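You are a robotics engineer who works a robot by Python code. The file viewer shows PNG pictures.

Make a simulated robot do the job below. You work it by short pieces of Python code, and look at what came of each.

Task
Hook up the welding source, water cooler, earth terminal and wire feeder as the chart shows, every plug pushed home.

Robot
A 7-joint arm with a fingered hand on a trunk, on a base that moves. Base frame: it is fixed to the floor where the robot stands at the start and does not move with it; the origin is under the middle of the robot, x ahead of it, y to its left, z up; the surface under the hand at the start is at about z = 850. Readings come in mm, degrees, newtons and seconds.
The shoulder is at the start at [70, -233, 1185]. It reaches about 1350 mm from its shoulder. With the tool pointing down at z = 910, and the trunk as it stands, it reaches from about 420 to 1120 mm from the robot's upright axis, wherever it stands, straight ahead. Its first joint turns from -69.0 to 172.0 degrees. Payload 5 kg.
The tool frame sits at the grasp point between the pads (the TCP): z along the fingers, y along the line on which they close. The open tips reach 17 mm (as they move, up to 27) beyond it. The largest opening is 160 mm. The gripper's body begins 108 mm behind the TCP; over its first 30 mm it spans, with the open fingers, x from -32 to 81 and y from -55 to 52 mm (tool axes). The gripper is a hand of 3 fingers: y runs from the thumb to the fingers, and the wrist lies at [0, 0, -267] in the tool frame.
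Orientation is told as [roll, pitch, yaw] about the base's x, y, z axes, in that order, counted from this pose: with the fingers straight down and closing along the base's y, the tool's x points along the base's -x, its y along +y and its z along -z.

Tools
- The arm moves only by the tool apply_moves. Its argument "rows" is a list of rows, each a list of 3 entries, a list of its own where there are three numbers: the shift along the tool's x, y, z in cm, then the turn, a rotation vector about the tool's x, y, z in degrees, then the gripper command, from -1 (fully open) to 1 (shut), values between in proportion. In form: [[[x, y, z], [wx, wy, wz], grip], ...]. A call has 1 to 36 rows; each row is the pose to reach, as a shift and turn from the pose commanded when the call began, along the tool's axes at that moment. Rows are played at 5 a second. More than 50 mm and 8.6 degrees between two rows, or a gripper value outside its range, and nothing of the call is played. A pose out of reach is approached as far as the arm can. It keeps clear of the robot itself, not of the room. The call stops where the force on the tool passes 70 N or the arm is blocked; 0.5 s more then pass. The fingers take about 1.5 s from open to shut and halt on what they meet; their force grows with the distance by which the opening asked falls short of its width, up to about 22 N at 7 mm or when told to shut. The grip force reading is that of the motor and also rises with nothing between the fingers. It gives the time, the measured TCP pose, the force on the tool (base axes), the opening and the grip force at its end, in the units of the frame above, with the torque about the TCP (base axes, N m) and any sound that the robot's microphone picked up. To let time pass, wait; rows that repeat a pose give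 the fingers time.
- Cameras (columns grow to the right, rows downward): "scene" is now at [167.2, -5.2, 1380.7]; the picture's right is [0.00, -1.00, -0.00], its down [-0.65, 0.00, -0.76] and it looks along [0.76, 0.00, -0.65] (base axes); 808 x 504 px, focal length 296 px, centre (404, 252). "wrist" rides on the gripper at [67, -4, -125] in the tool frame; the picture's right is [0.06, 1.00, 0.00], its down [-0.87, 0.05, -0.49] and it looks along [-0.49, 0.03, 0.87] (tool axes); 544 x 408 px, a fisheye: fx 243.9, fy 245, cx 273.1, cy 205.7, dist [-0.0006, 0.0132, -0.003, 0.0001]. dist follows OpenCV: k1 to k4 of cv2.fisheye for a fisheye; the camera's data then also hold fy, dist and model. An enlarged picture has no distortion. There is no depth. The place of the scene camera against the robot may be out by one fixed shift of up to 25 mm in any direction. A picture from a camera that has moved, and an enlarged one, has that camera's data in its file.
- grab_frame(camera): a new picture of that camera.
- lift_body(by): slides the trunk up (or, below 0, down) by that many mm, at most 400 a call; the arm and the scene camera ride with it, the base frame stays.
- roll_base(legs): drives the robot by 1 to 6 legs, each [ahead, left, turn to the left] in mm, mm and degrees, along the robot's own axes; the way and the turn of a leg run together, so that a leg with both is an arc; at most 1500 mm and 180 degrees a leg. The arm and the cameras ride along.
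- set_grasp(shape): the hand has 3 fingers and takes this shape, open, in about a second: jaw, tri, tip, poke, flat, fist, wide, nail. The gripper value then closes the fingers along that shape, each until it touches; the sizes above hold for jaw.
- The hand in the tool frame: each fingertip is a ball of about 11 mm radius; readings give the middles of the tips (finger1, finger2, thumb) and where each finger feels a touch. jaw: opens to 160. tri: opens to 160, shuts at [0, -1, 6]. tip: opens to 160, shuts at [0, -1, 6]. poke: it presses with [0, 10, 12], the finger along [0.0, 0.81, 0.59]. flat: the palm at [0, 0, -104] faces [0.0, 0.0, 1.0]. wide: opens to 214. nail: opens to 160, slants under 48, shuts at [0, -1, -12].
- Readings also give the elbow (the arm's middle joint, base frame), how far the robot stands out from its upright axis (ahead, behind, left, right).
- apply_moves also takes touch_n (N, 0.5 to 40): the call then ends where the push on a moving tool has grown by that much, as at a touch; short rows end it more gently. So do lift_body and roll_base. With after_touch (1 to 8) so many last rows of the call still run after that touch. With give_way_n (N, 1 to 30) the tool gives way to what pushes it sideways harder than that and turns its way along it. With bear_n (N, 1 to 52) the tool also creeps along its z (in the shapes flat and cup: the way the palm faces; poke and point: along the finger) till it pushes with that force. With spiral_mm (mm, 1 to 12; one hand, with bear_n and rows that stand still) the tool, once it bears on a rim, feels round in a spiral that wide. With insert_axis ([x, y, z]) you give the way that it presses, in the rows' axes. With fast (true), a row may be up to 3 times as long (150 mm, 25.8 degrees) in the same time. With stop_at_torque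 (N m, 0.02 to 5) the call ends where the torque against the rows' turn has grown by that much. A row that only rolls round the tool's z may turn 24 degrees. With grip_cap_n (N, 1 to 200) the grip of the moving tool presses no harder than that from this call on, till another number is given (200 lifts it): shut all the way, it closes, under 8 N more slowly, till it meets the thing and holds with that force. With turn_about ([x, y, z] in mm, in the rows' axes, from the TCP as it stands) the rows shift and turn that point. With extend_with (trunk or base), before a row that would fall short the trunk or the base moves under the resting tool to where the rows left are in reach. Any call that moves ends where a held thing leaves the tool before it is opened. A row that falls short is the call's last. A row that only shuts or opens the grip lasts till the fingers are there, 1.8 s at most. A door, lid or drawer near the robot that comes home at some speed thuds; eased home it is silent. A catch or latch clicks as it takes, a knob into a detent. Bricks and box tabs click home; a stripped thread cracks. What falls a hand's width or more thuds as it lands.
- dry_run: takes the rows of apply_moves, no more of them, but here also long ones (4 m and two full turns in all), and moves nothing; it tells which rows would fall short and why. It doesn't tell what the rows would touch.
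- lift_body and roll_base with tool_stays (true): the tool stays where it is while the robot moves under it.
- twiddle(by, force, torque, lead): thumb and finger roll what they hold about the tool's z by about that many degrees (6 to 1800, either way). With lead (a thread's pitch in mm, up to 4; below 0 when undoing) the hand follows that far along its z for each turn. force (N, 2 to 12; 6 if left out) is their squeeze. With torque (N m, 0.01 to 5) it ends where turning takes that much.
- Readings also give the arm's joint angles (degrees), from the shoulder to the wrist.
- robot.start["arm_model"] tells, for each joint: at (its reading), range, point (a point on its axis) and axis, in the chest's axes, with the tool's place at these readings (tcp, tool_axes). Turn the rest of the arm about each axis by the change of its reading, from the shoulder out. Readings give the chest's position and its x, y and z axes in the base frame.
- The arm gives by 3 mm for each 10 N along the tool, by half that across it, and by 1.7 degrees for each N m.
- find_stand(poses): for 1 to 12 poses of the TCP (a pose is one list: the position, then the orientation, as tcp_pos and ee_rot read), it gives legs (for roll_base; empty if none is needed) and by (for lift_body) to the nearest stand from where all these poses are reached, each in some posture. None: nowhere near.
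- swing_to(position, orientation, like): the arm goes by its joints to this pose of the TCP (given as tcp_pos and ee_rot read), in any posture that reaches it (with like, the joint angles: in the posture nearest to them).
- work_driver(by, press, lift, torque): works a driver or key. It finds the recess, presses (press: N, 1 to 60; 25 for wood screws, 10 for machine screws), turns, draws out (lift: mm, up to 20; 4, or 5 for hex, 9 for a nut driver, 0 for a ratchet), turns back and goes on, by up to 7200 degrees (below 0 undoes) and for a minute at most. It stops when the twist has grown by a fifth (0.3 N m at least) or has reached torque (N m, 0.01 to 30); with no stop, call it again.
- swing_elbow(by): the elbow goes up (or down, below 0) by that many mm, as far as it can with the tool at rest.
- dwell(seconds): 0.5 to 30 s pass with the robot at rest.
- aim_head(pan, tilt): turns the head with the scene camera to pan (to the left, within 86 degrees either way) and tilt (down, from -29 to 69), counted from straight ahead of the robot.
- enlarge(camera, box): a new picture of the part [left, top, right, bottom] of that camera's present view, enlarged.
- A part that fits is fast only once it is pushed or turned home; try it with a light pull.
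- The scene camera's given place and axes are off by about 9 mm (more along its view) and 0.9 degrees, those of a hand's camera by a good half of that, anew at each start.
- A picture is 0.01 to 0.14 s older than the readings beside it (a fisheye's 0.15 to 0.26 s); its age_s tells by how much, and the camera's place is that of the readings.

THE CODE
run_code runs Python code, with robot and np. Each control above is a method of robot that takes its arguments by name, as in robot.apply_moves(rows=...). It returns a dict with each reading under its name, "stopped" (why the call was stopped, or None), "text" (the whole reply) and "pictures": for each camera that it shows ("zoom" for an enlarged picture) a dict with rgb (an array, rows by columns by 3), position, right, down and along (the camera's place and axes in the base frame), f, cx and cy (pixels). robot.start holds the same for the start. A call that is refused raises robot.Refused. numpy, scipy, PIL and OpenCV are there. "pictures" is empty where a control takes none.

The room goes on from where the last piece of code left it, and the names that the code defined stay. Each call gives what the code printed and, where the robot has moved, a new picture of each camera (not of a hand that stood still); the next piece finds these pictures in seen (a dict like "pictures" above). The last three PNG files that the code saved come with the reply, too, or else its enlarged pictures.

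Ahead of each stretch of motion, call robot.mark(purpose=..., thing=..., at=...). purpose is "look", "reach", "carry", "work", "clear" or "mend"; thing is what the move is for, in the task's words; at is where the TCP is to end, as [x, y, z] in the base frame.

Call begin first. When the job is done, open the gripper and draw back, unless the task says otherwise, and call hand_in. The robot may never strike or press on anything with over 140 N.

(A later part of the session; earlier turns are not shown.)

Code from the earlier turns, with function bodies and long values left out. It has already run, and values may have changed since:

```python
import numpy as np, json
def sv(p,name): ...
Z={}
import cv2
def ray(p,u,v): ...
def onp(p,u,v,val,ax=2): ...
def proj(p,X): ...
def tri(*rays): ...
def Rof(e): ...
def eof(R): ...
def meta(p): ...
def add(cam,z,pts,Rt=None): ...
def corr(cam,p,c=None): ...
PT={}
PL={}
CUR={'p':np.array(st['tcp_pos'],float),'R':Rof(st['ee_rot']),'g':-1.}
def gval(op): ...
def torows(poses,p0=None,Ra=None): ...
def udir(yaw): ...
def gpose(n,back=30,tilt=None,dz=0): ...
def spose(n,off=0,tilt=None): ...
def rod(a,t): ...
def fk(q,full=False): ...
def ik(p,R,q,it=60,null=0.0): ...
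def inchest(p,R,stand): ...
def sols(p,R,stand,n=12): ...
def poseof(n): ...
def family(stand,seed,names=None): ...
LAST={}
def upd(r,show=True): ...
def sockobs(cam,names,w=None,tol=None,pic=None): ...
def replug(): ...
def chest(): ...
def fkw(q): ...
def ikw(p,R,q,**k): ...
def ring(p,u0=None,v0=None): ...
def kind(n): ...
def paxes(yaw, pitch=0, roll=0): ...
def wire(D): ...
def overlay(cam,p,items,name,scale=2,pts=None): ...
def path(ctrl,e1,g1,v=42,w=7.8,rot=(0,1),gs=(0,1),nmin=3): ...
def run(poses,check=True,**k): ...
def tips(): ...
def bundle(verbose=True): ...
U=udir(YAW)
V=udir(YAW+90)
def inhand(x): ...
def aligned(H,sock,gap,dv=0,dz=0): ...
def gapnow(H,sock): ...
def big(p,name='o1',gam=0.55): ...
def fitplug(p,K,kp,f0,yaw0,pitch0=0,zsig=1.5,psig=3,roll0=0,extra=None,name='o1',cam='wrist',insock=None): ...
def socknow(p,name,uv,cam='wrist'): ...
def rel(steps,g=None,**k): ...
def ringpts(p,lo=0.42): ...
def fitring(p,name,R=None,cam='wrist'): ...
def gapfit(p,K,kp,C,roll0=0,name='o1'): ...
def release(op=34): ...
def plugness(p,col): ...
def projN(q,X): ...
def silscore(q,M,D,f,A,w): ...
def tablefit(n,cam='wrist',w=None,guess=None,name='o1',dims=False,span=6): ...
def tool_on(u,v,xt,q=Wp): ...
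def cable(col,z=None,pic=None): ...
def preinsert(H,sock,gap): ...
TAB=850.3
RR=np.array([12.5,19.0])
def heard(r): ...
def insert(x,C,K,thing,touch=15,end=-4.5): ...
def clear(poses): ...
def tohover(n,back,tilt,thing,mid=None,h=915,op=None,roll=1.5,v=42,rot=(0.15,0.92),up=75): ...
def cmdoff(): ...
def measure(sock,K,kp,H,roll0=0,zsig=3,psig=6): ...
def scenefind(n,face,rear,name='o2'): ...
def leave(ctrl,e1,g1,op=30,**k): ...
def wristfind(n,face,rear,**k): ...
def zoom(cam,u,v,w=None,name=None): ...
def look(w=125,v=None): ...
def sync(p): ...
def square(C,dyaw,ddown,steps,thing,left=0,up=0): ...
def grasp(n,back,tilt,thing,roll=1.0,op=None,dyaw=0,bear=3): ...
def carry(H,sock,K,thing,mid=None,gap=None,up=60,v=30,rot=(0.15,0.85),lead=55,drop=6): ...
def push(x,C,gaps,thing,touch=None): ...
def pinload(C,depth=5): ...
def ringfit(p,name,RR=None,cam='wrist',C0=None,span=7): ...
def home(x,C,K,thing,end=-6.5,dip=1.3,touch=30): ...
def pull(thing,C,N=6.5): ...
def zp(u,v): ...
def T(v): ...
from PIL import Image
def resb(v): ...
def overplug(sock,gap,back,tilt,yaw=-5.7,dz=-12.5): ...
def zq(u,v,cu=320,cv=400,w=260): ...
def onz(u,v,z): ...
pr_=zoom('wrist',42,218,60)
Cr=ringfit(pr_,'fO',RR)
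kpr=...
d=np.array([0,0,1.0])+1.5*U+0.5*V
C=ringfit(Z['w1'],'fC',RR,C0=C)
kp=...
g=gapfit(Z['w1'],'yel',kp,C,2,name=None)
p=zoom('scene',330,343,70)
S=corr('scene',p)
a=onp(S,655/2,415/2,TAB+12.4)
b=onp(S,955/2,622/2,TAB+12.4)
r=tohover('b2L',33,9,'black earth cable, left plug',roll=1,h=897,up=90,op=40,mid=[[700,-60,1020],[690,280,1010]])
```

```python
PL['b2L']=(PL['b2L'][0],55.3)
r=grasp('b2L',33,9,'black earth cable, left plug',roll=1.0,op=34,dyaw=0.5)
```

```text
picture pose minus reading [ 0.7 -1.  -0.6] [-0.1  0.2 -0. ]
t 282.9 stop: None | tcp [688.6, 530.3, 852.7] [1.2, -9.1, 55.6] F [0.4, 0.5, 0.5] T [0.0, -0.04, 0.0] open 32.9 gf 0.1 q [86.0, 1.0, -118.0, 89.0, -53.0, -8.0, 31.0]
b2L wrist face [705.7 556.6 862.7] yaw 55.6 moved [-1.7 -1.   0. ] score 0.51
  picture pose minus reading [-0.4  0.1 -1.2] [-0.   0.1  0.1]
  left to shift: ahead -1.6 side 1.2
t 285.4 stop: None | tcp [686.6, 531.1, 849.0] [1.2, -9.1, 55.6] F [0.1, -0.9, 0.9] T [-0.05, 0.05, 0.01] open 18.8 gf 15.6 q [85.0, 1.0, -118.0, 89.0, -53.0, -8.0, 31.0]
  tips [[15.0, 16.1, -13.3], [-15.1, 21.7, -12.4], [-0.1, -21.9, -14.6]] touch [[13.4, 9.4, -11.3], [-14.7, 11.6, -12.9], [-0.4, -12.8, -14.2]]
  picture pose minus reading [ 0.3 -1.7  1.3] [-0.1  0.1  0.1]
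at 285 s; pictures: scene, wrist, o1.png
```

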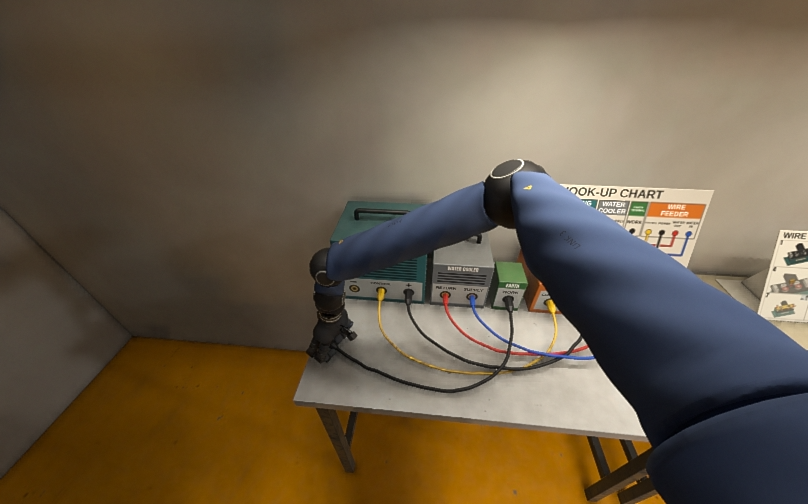

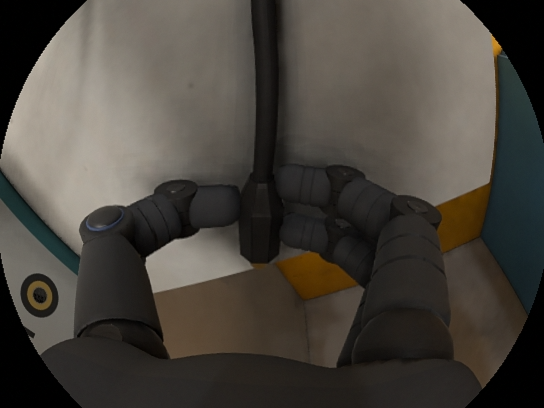

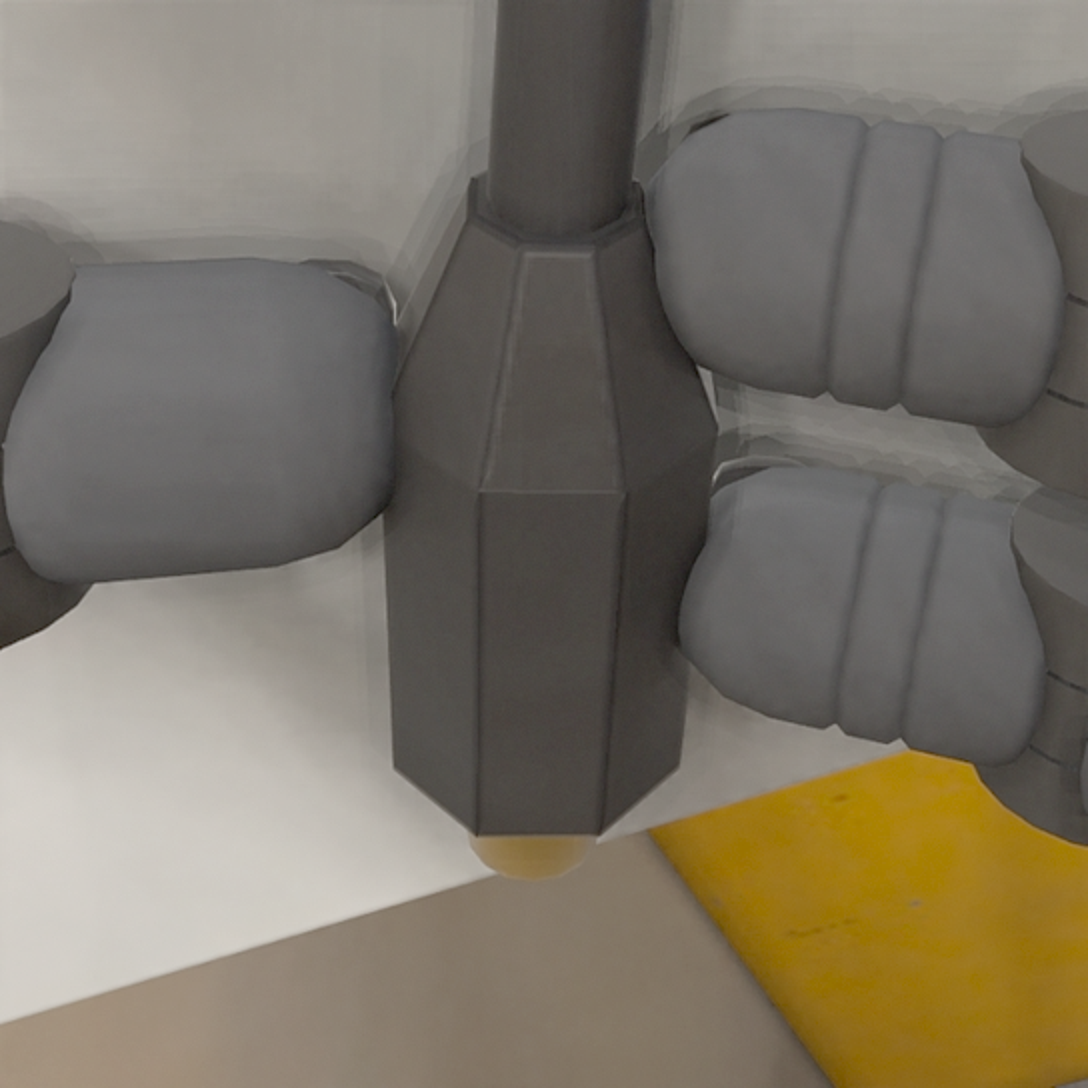

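```python
kp={(0,3):(393,767),(0,2):(476,836),(0,1):(600,835),(0,0):(680,766),(1,2):(480,490),(1,1):(625,491),(1,0):(717,436),(2,2):(520,248),(2,1):(596,249),'tip':(531,880)}
x=fitplug(Z['w1'],'blk',kp,PL['b2L'][0],55.6,zsig=2,psig=2,name=None); H=inhand(x); print(H)
Rz=rod([0,0,1],np.radians(-2.0)); Hc=(Rz@H[0],Rz@H[1])
r=carry(Hc,'sM','blk','black earth cable, left plug to source minus',mid=[[725,515,965]],up=65,drop=22,lead=45,rot=(0.15,0.85),gap=25,v=26)
```

```text
fit face [705.2 557.8 862.7] yaw,pitch,roll [55.7  0.3 -2.1] cost 2.8
(array([-35.3,   1. ,  -6.9]), array([-1. , -0. ,  0.2]))
13 clear 30.6 ee [ 1.1 -9.  -7.7] path [[687, 529, 856], [696, 526, 896], [715, 518, 920], [738, 509, 928], [764, 499, 923], [800, 489, 905], [821, 485, 898]]
t 288.5 stop: None | tcp [822.8, 486.5, 898.0] [1.3, -8.9, -7.3] F [-0.5, -0.7, 0.0] T [0.02, -0.06, 0.2] open 16.4 gf 21.9 q [84.0, 2.0, -109.0, 74.0, -67.0, -10.0, 81.0]
  tips [[15.0, 15.5, -12.1], [-15.4, 21.5, -11.6], [-0.3, -22.4, -12.9]] touch [[11.9, 6.8, -12.4], [-16.6, 13.2, -12.2], [1.0, -12.9, -13.1]] []
  picture pose minus reading [-2.1  0.5 -0.2] [-0.   0.1  0.1]
at 289 s; pictures: scene, wrist, o1.png
```

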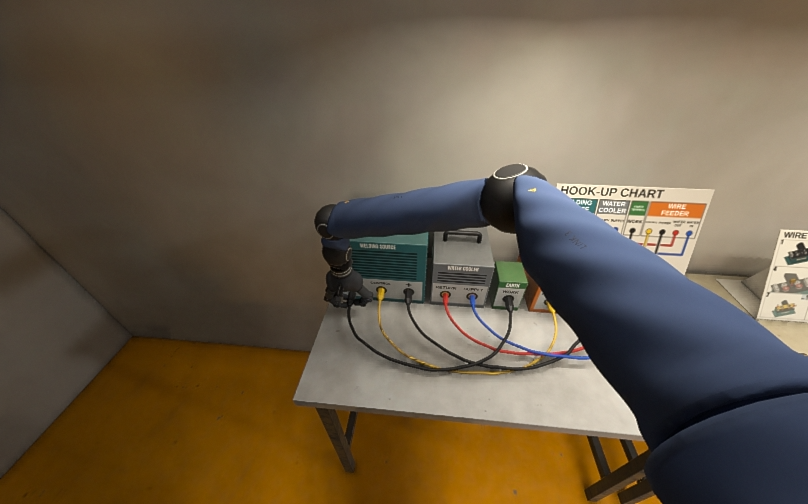

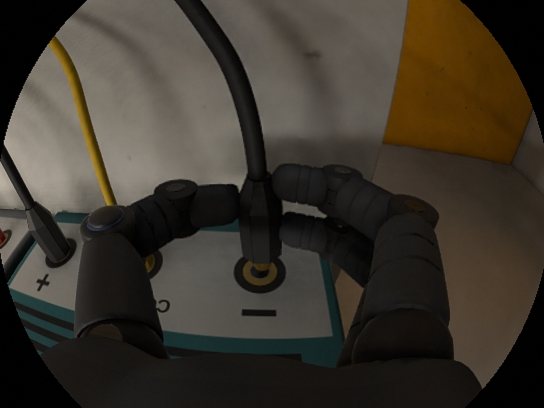

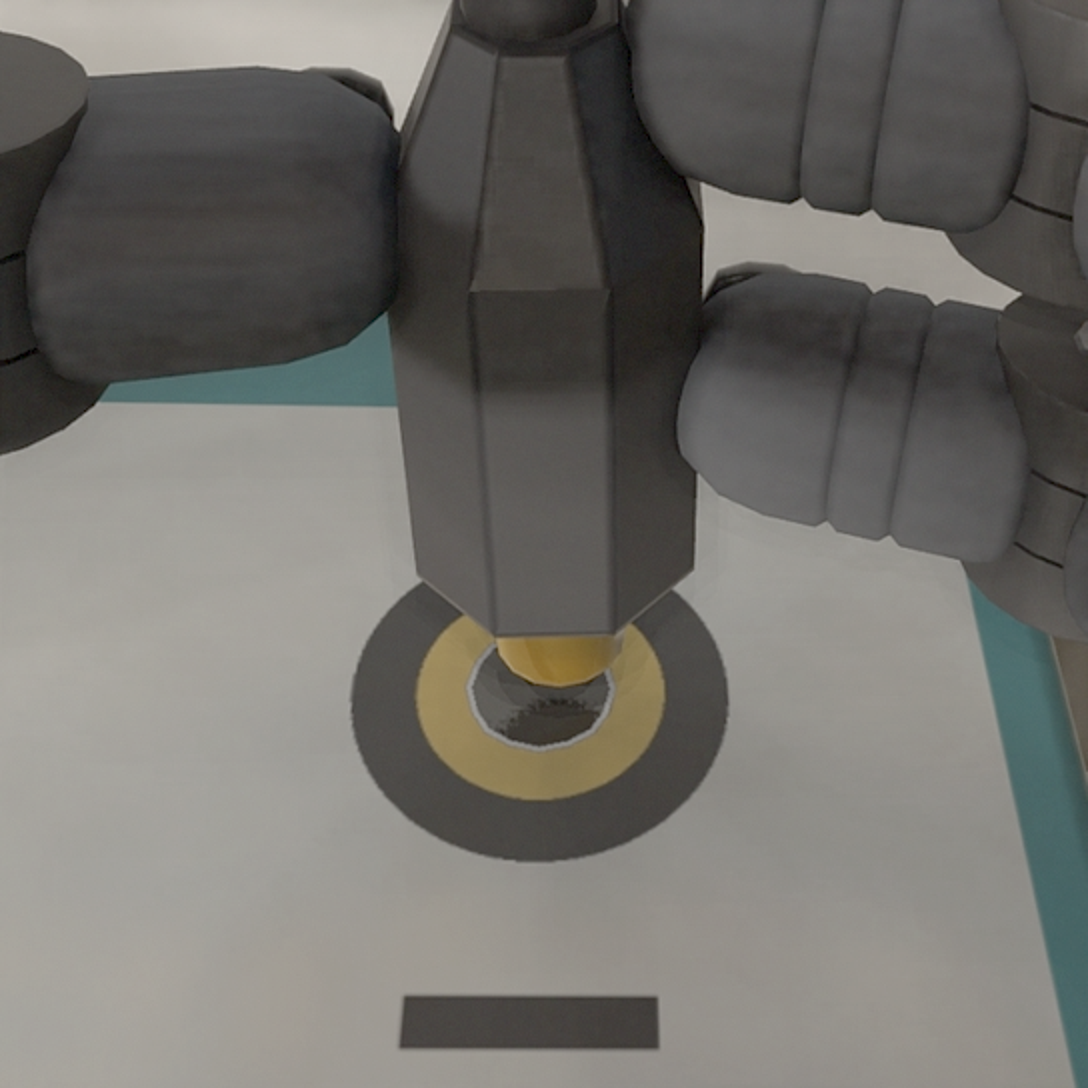

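```python
kp={(0,3):(417,574),(0,2):(496,637),(0,1):(615,635),(0,0):(693,568),(1,2):(470,291),(1,1):(610,290),(1,0):(704,231),(2,2):(495,52),(2,1):(568,52),'tip':(559,686)}
x,C=measure('sM','blk',kp,H)
M0=np.array(LAST['wrist_torque']);F0=np.array(LAST['ft_force'])
```

```text
sM ring [878.7 481.4 910.3] n 91 90 vs map (ahead,left,up) [-1.2  0.7 -0.2]
fit face [854.6 485.1 910.5] yaw,pitch,roll [-3.7  1.8 -0.6] cost 0.8
in hand [-35.4   2.6  -7.3] [-56.8   3.4   7. ] was [-35.3   1.   -6.9] [-56.6  -0.2   8.7]
tip to socket: ahead 8.4 left -1.9 up -0.7
at 289 s; pictures: o1.png
```

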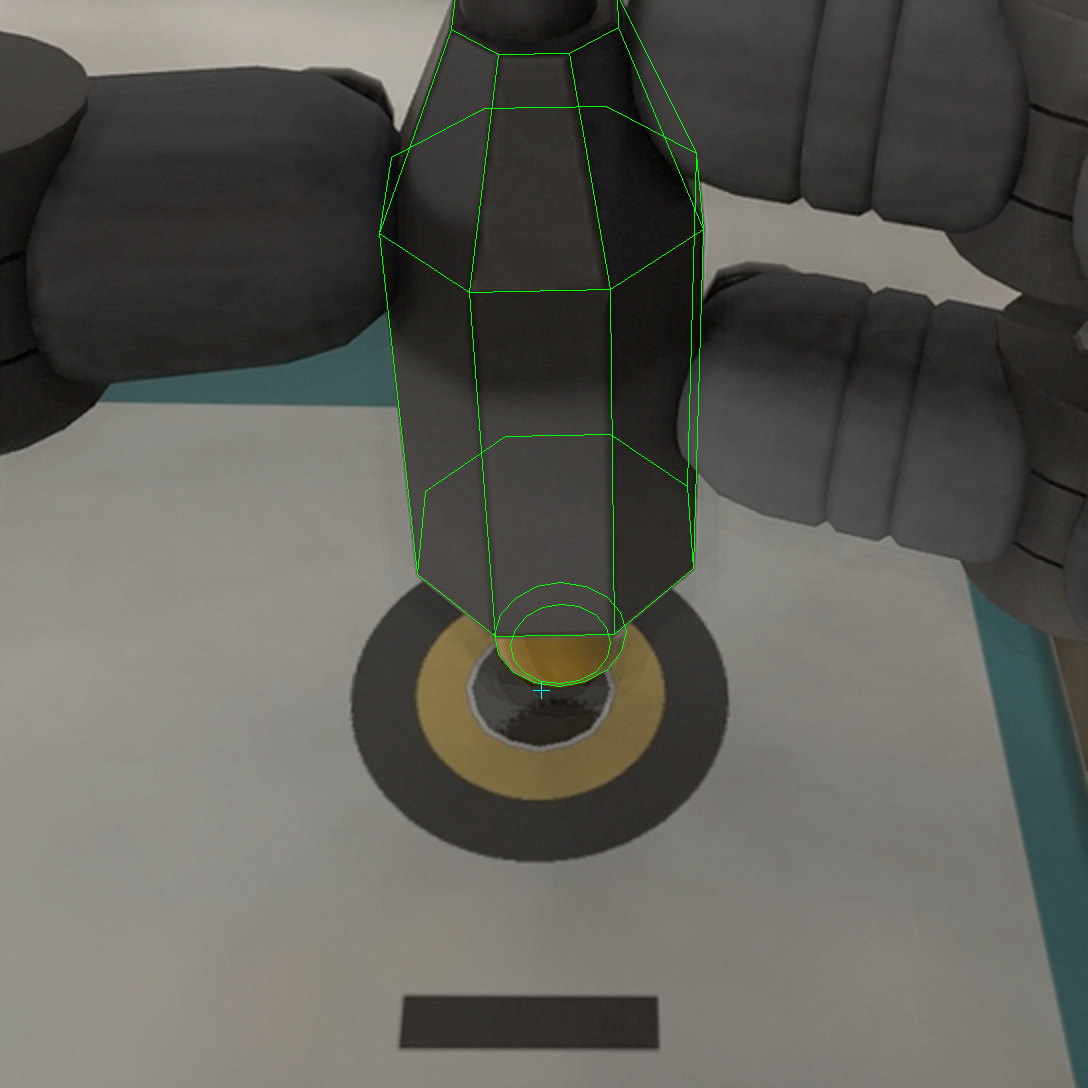

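```python
r=home(x,C,'blk','black earth cable, left plug into source minus',end=-6.5,dip=0.5,touch=28)
```

```text
t 292.2 stop: None | tcp [846.9, 483.4, 898.9] [1.3, -6.8, -9.6] F [-19.3, -0.6, -0.4] T [0.0, -0.25, 0.1] open 16.4 gf 21.6 q [84.0, 0.0, -109.0, 68.0, -67.0, -5.0, 79.0]
   ['heard: snap'] mean [-18.78, -1.48, -1.32] tips [[15.1, 14.1, -12.9], [-15.4, 21.5, -11.6], [-0.3, -22.4, -12.9]]
  axial -18.1 left -2.6 up -1.3 | moment roll -0.03 pitch(down+) -0.03 yaw -0.02
  picture pose minus reading [-1.9  0.6 -0.3] [0.1 0.1 0.1]
at 292 s; pictures: scene, wrist, o1.png
```

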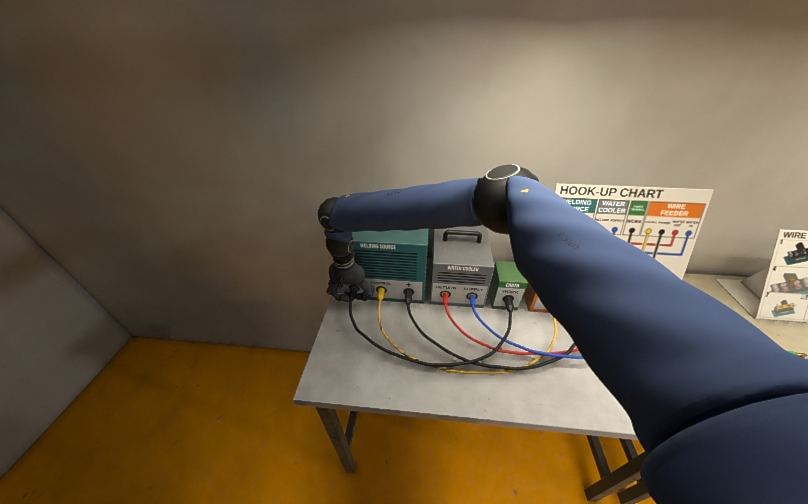

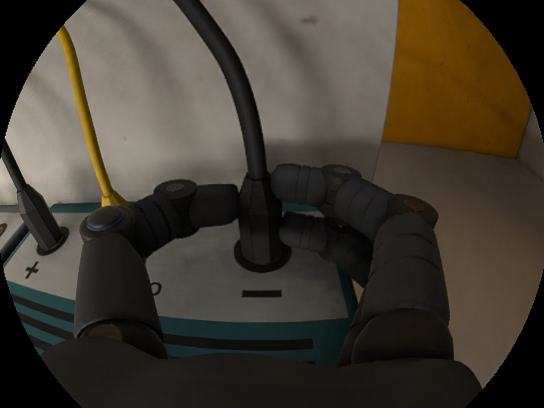

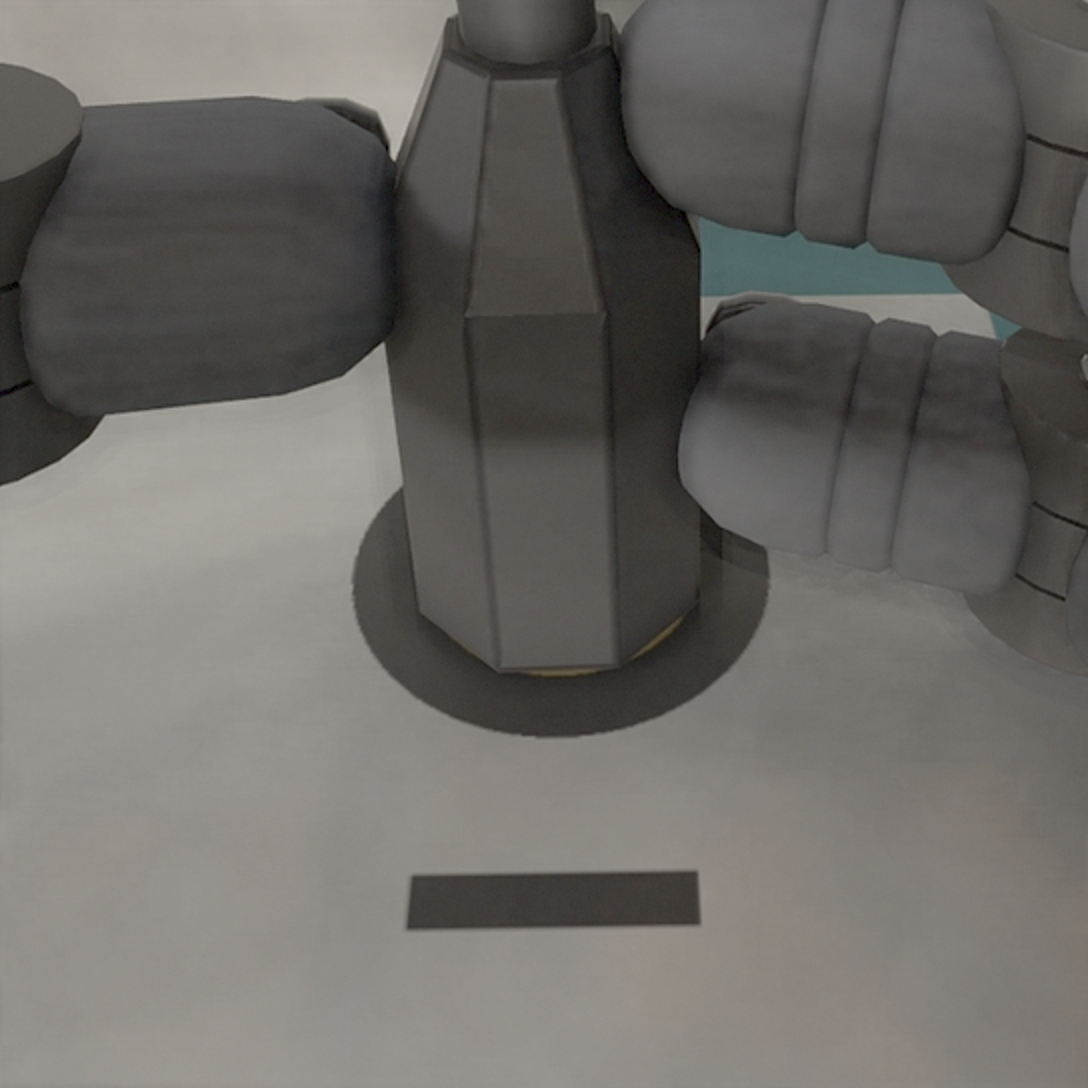

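```python
C=ringfit(Z['w1'],'sM',RR,C0=C)
kp={(0,3):(420,610),(0,2):(499,671),(0,1):(619,668),(0,0):(698,601),(1,2):(467,317),(1,1):(606,314),(1,0):(700,253),(2,2):(488,76),(2,1):(560,75)}
g=gapfit(Z['w1'],'blk',kp,C,-1,name='o2')
if g[0]<0.55:
    r=pull('black earth cable, left plug in source minus',C,N=6)
    look(140,242); sync(Z['w1'])
```

```text
sM ring [879.5 481.2 910.5] n 58 79 vs map (ahead,left,up) [-0.4  0.6 -0. ]
gap 0.5 yaw -4.9 pitch 0.8 roll -0.4 cost 0.5
t 293.4 stop: None | tcp [845.6, 482.8, 899.9] [1.3, -6.5, -9.8] F [7.1, -1.9, -2.2] T [0.04, 0.07, 0.17] open 16.3 gf 22.4 q [84.0, 0.0, -109.0, 69.0, -68.0, -6.0, 79.0]
  tips [[15.1, 14.1, -12.9], [-15.4, 21.5, -11.6], [-0.3, -22.4, -12.9]] touch [[11.7, 6.4, -11.9], [-15.8, 13.0, -12.4], [0.5, -12.8, -13.0]] mean [6.5, -0.26, -2.1] []
  axial 6.9 left 1.1 up -2.1 | moment roll 0.02 pitch(down+) -0.02 yaw -0.06
  picture pose minus reading [-2.1  1.5 -1.1] [-0.1 -0.   0.1]
at 293 s; pictures: scene, wrist, o2.png, o1.png
```

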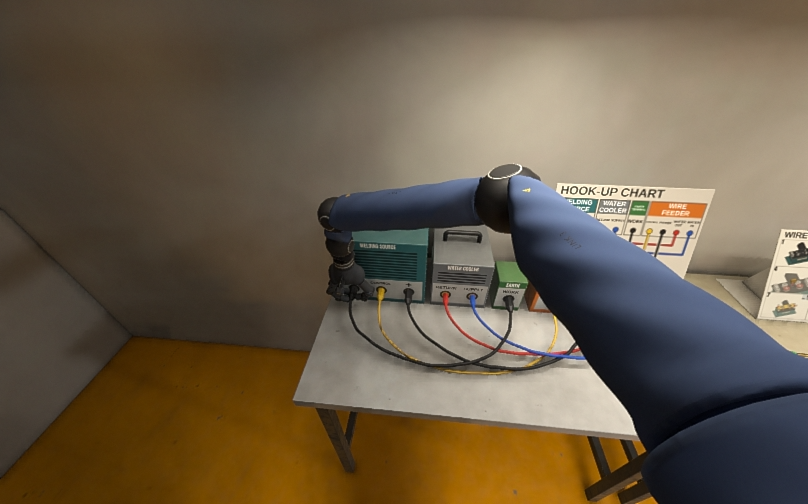

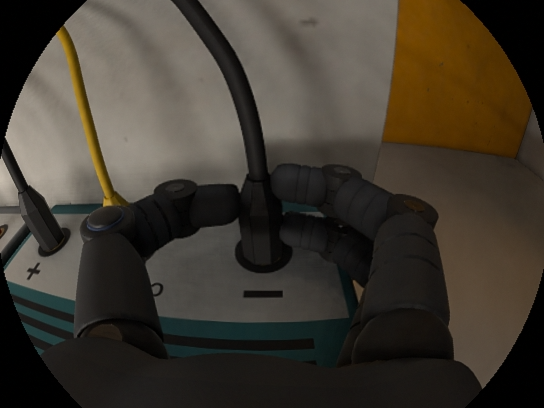

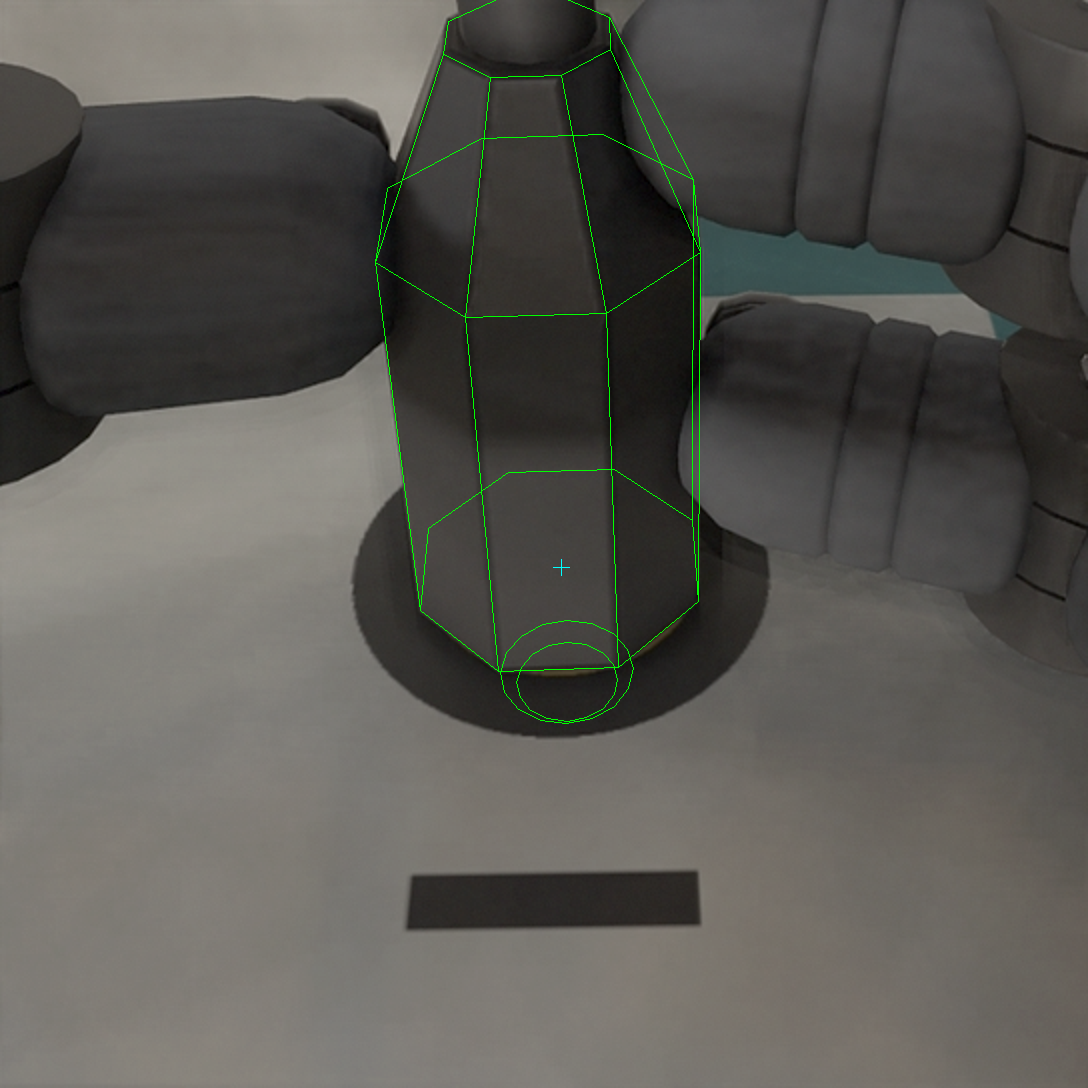

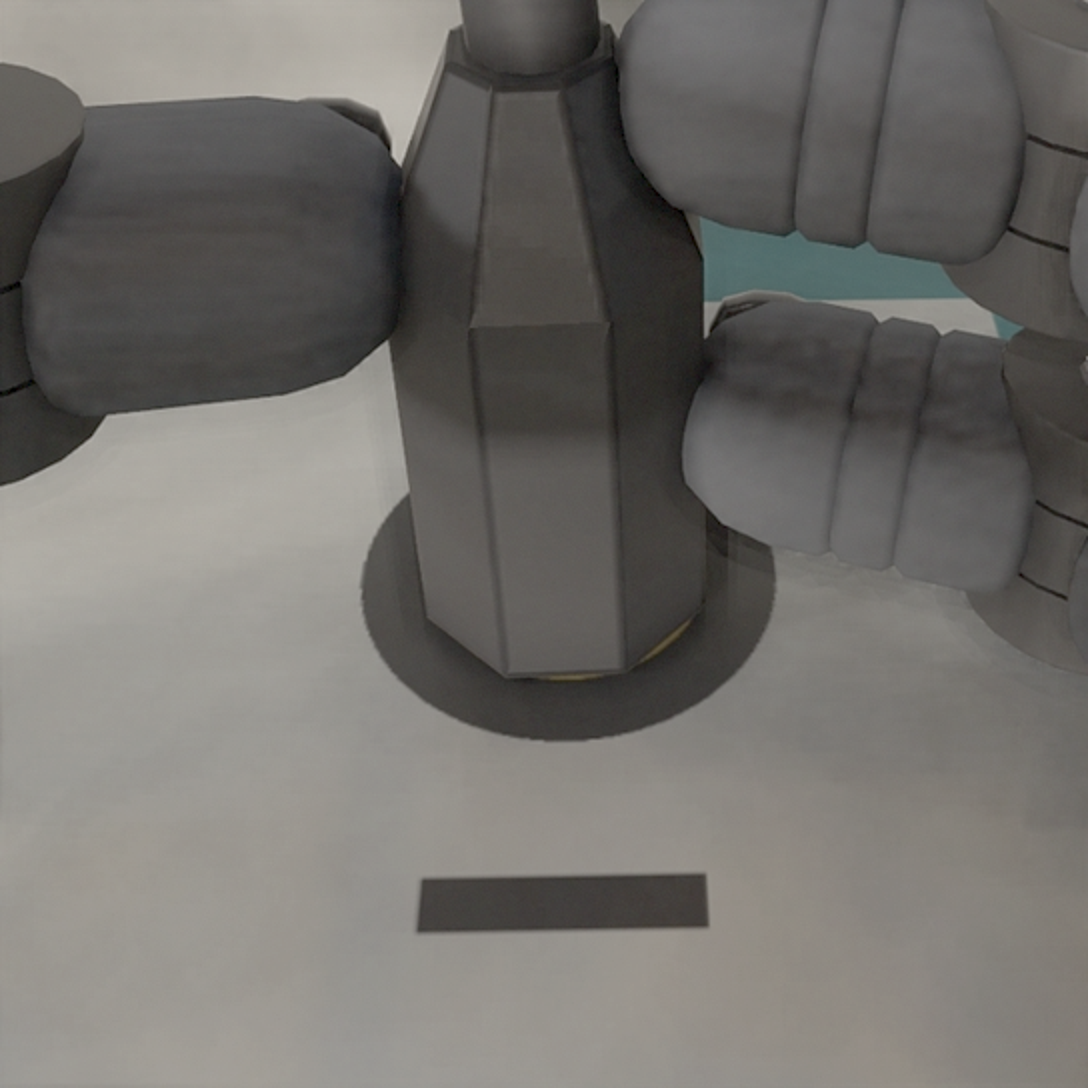

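```python
pe=np.array([620,300,1120.])
P=leave([CUR['p']+[0,0,90]-30*U,[720,440,1090],pe],[0,-10,-6],-1.0,op=39,v=34,gs=(0.35,1),rot=(0.2,1))
print(len(P),[(p.round().astype(int).tolist(),round(g,2)) for p,_,g in P],clear(P[5:]))
robot.mark(purpose='clear',thing='black earth cable, left plug',at=pe.tolist())
r=run(P); print(heard(r))
p=zoom('scene',495,300,340); big(p,'o1')
p=zoom('wrist',230,290,420); big(p,'o2')
```

```text
17 [([845, 485, 898], 0.51), ([845, 485, 898], 0.51), ([845, 485, 898], 0.51), ([843, 485, 905], np.float64(0.51)), ([834, 484, 926], np.float64(0.51)), ([819, 480, 955], np.float64(0.51)), ([802, 472, 981], np.float64(0.51)), ([783, 462, 1006], np.float64(0.51)), ([763, 448, 1028], np.float64(0.42)), ([742, 432, 1048], np.float64(0.24)), ([721, 414, 1066], np.float64(0.02)), ([700, 394, 1081], np.float64(-0.23)), ([679, 372, 1094], np.float64(-0.47)), ([659, 349, 1105], np.float64(-0.7)), ([639, 324, 1113], np.float64(-0.88)), ([626, 306, 1118], np.float64(-0.98)), ([622, 301, 1119], np.float64(-1.0))] 29.8
t 297.3 stop: None | tcp [621.0, 301.9, 1119.5] [0.1, -10.2, -6.1] F [-0.2, 0.7, 0.7] T [0.01, -0.01, -0.02] open 158.1 gf 0.1 q [108.0, 22.0, -111.0, 125.0, -72.0, -5.0, 108.0]
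[]
Traceback (most recent call last):
  File "code160", line 7, in <module>
    p=zoom('wrist',230,290,420); big(p,'o2')
  File "code70", line 5, in zoom
    p=robot.enlarge(camera=cam,box=[u-w/2,v-h/2,u+w/2,v+h/2])['pictures']['zoom']
      ~~~~~~~~~~~~~^^^^^^^^^^^^^^^^^^^^^^^^^^^^^^^^^^^^^^^^^^
Refused: -12.0 is not a number from 0 to 408
at 297 s; pictures: scene, wrist, o1.png
```

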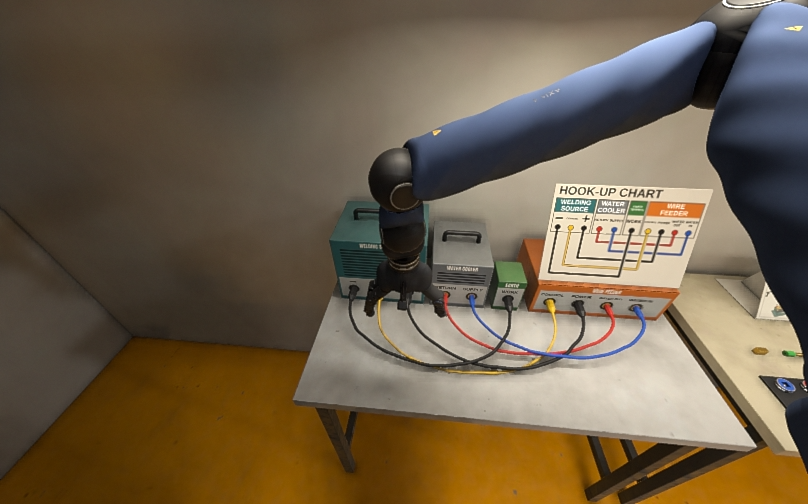

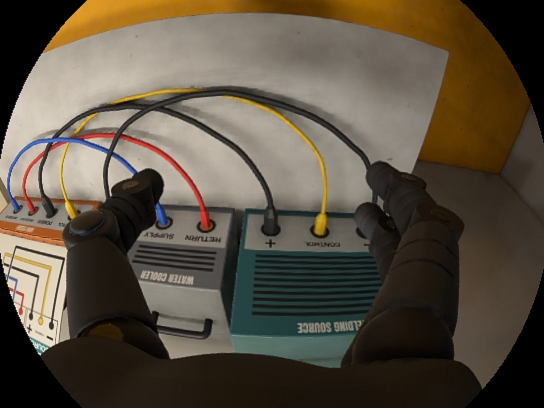

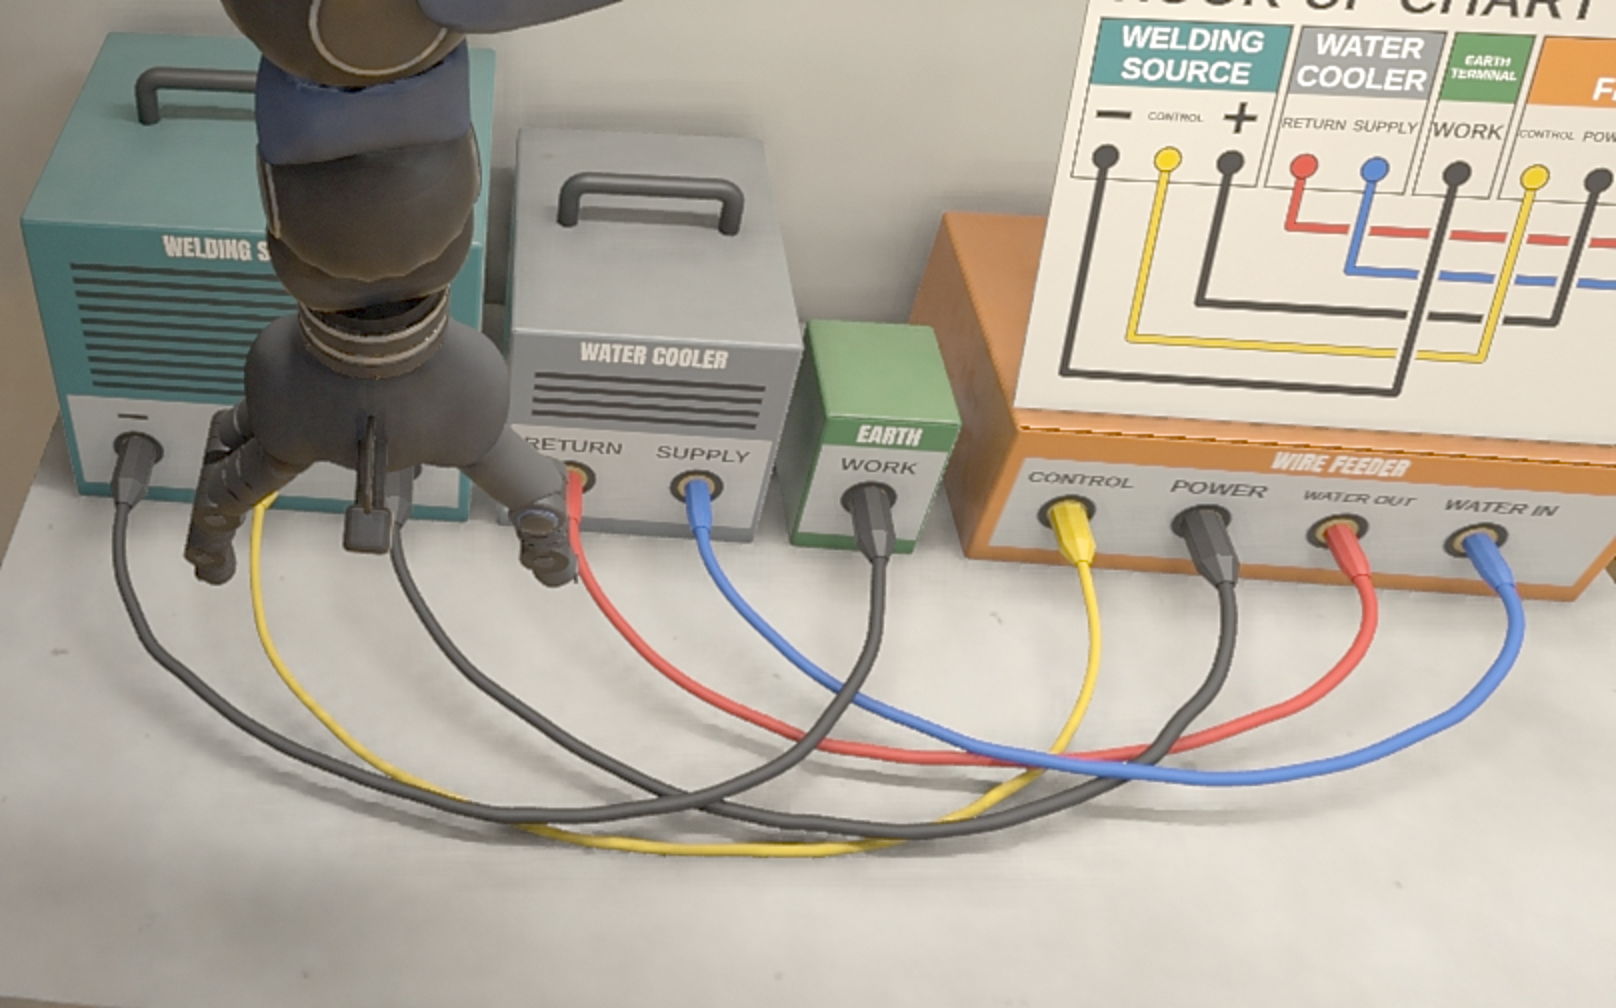

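```python
S=corr('scene',robot.grab_frame(camera='scene')['pictures']['scene']); Wq=corr('wrist',robot.grab_frame(camera='wrist')['pictures']['wrist'])
tiles=[]; FIN={}
for n in ['sM','sC','sP','cR','cS','eW','fC','fP','fO','fI']:
    cam='wrist' if n in('sC','sP','cR') else 'scene'
    u,v=proj(Wq if cam=='wrist' else S,PT[n]-12*U)
    p=zoom(cam,u,v,46 if cam=='wrist' else 40); FIN[n]=p; im=np.asarray(p['rgb']); h,w=im.shape[:2]; im=im[:,(w-h)//2:(w+h)//2]
    im=cv2.resize(im,(380,380),interpolation=cv2.INTER_AREA).copy(); cv2.putText(im,n,(5,25),0,0.9,(255,0,255),2); tiles.append(im)
Image.fromarray(np.vstack([np.hstack(tiles[:5]),np.hstack(tiles[5:])])).save('o1.png')
p=zoom('scene',622,255,230); big(p,'o2')
```

```text
at 297 s; pictures: o1.png, o2.png
```

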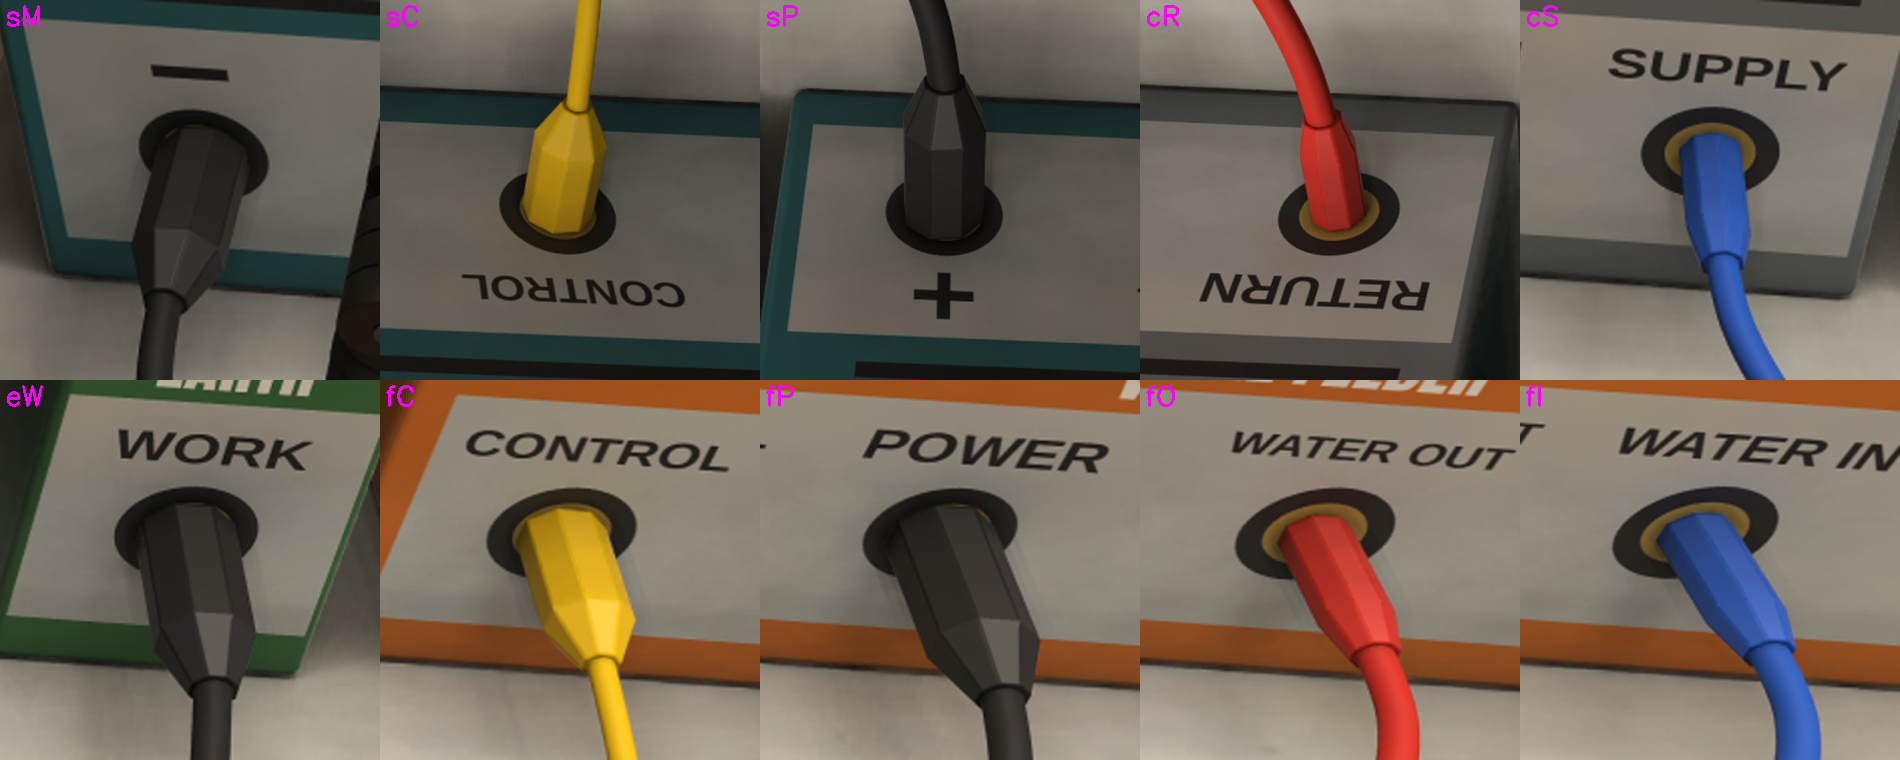

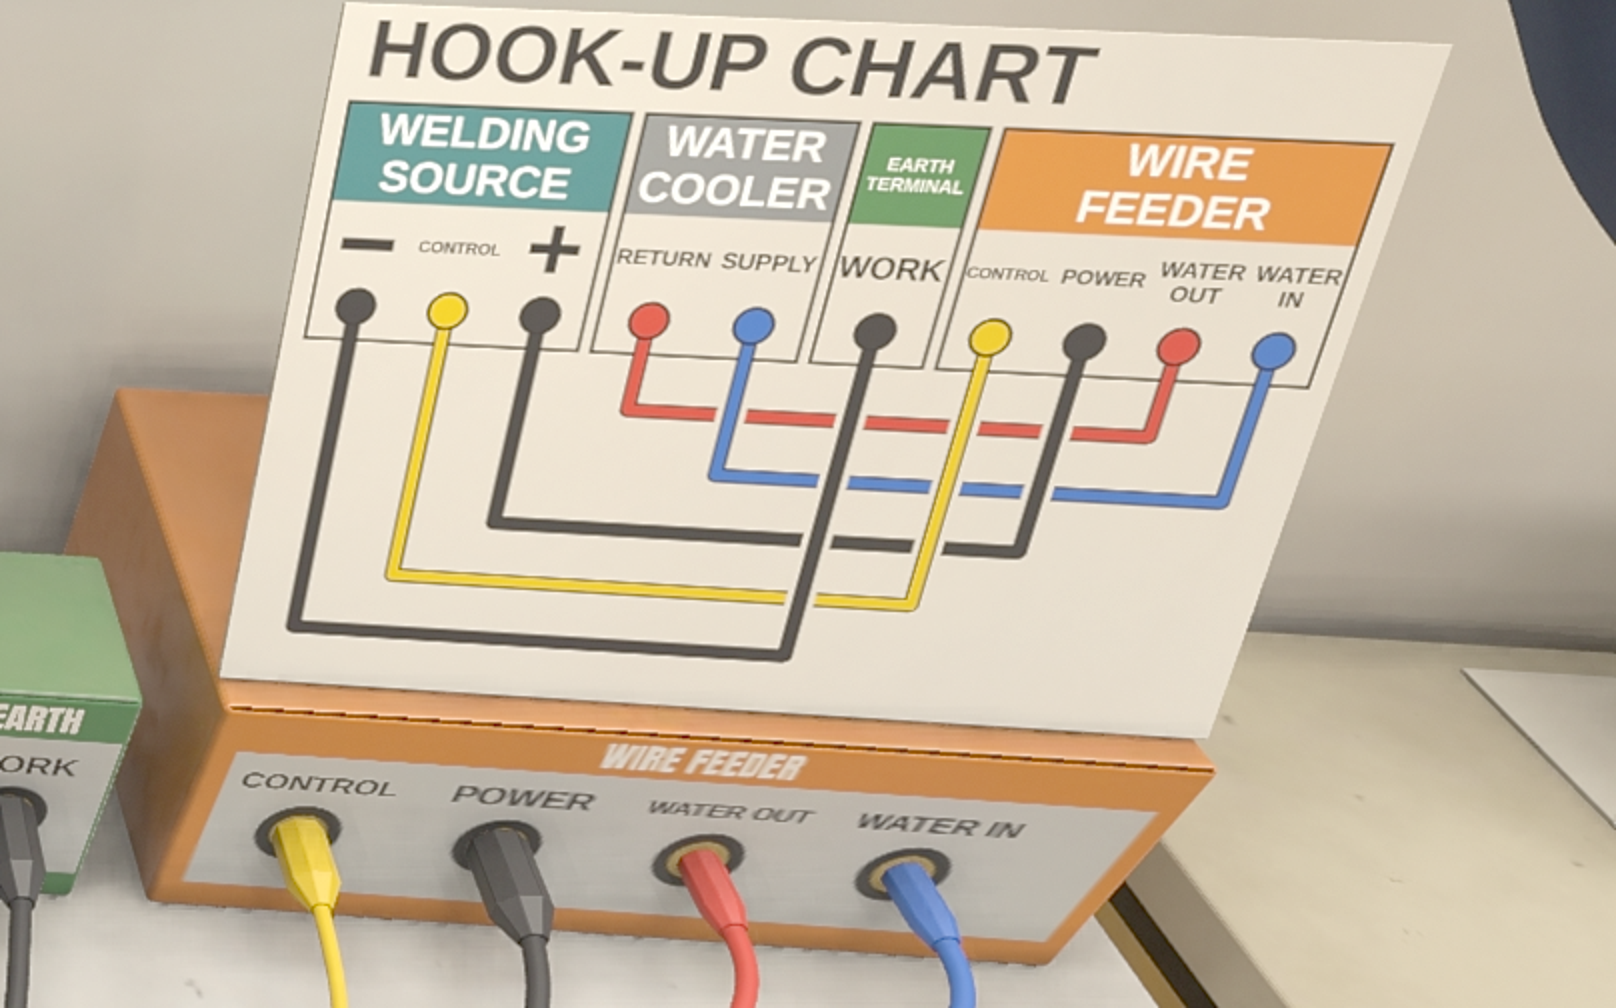

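Request:
hand_in()

```text
Handed in.
```

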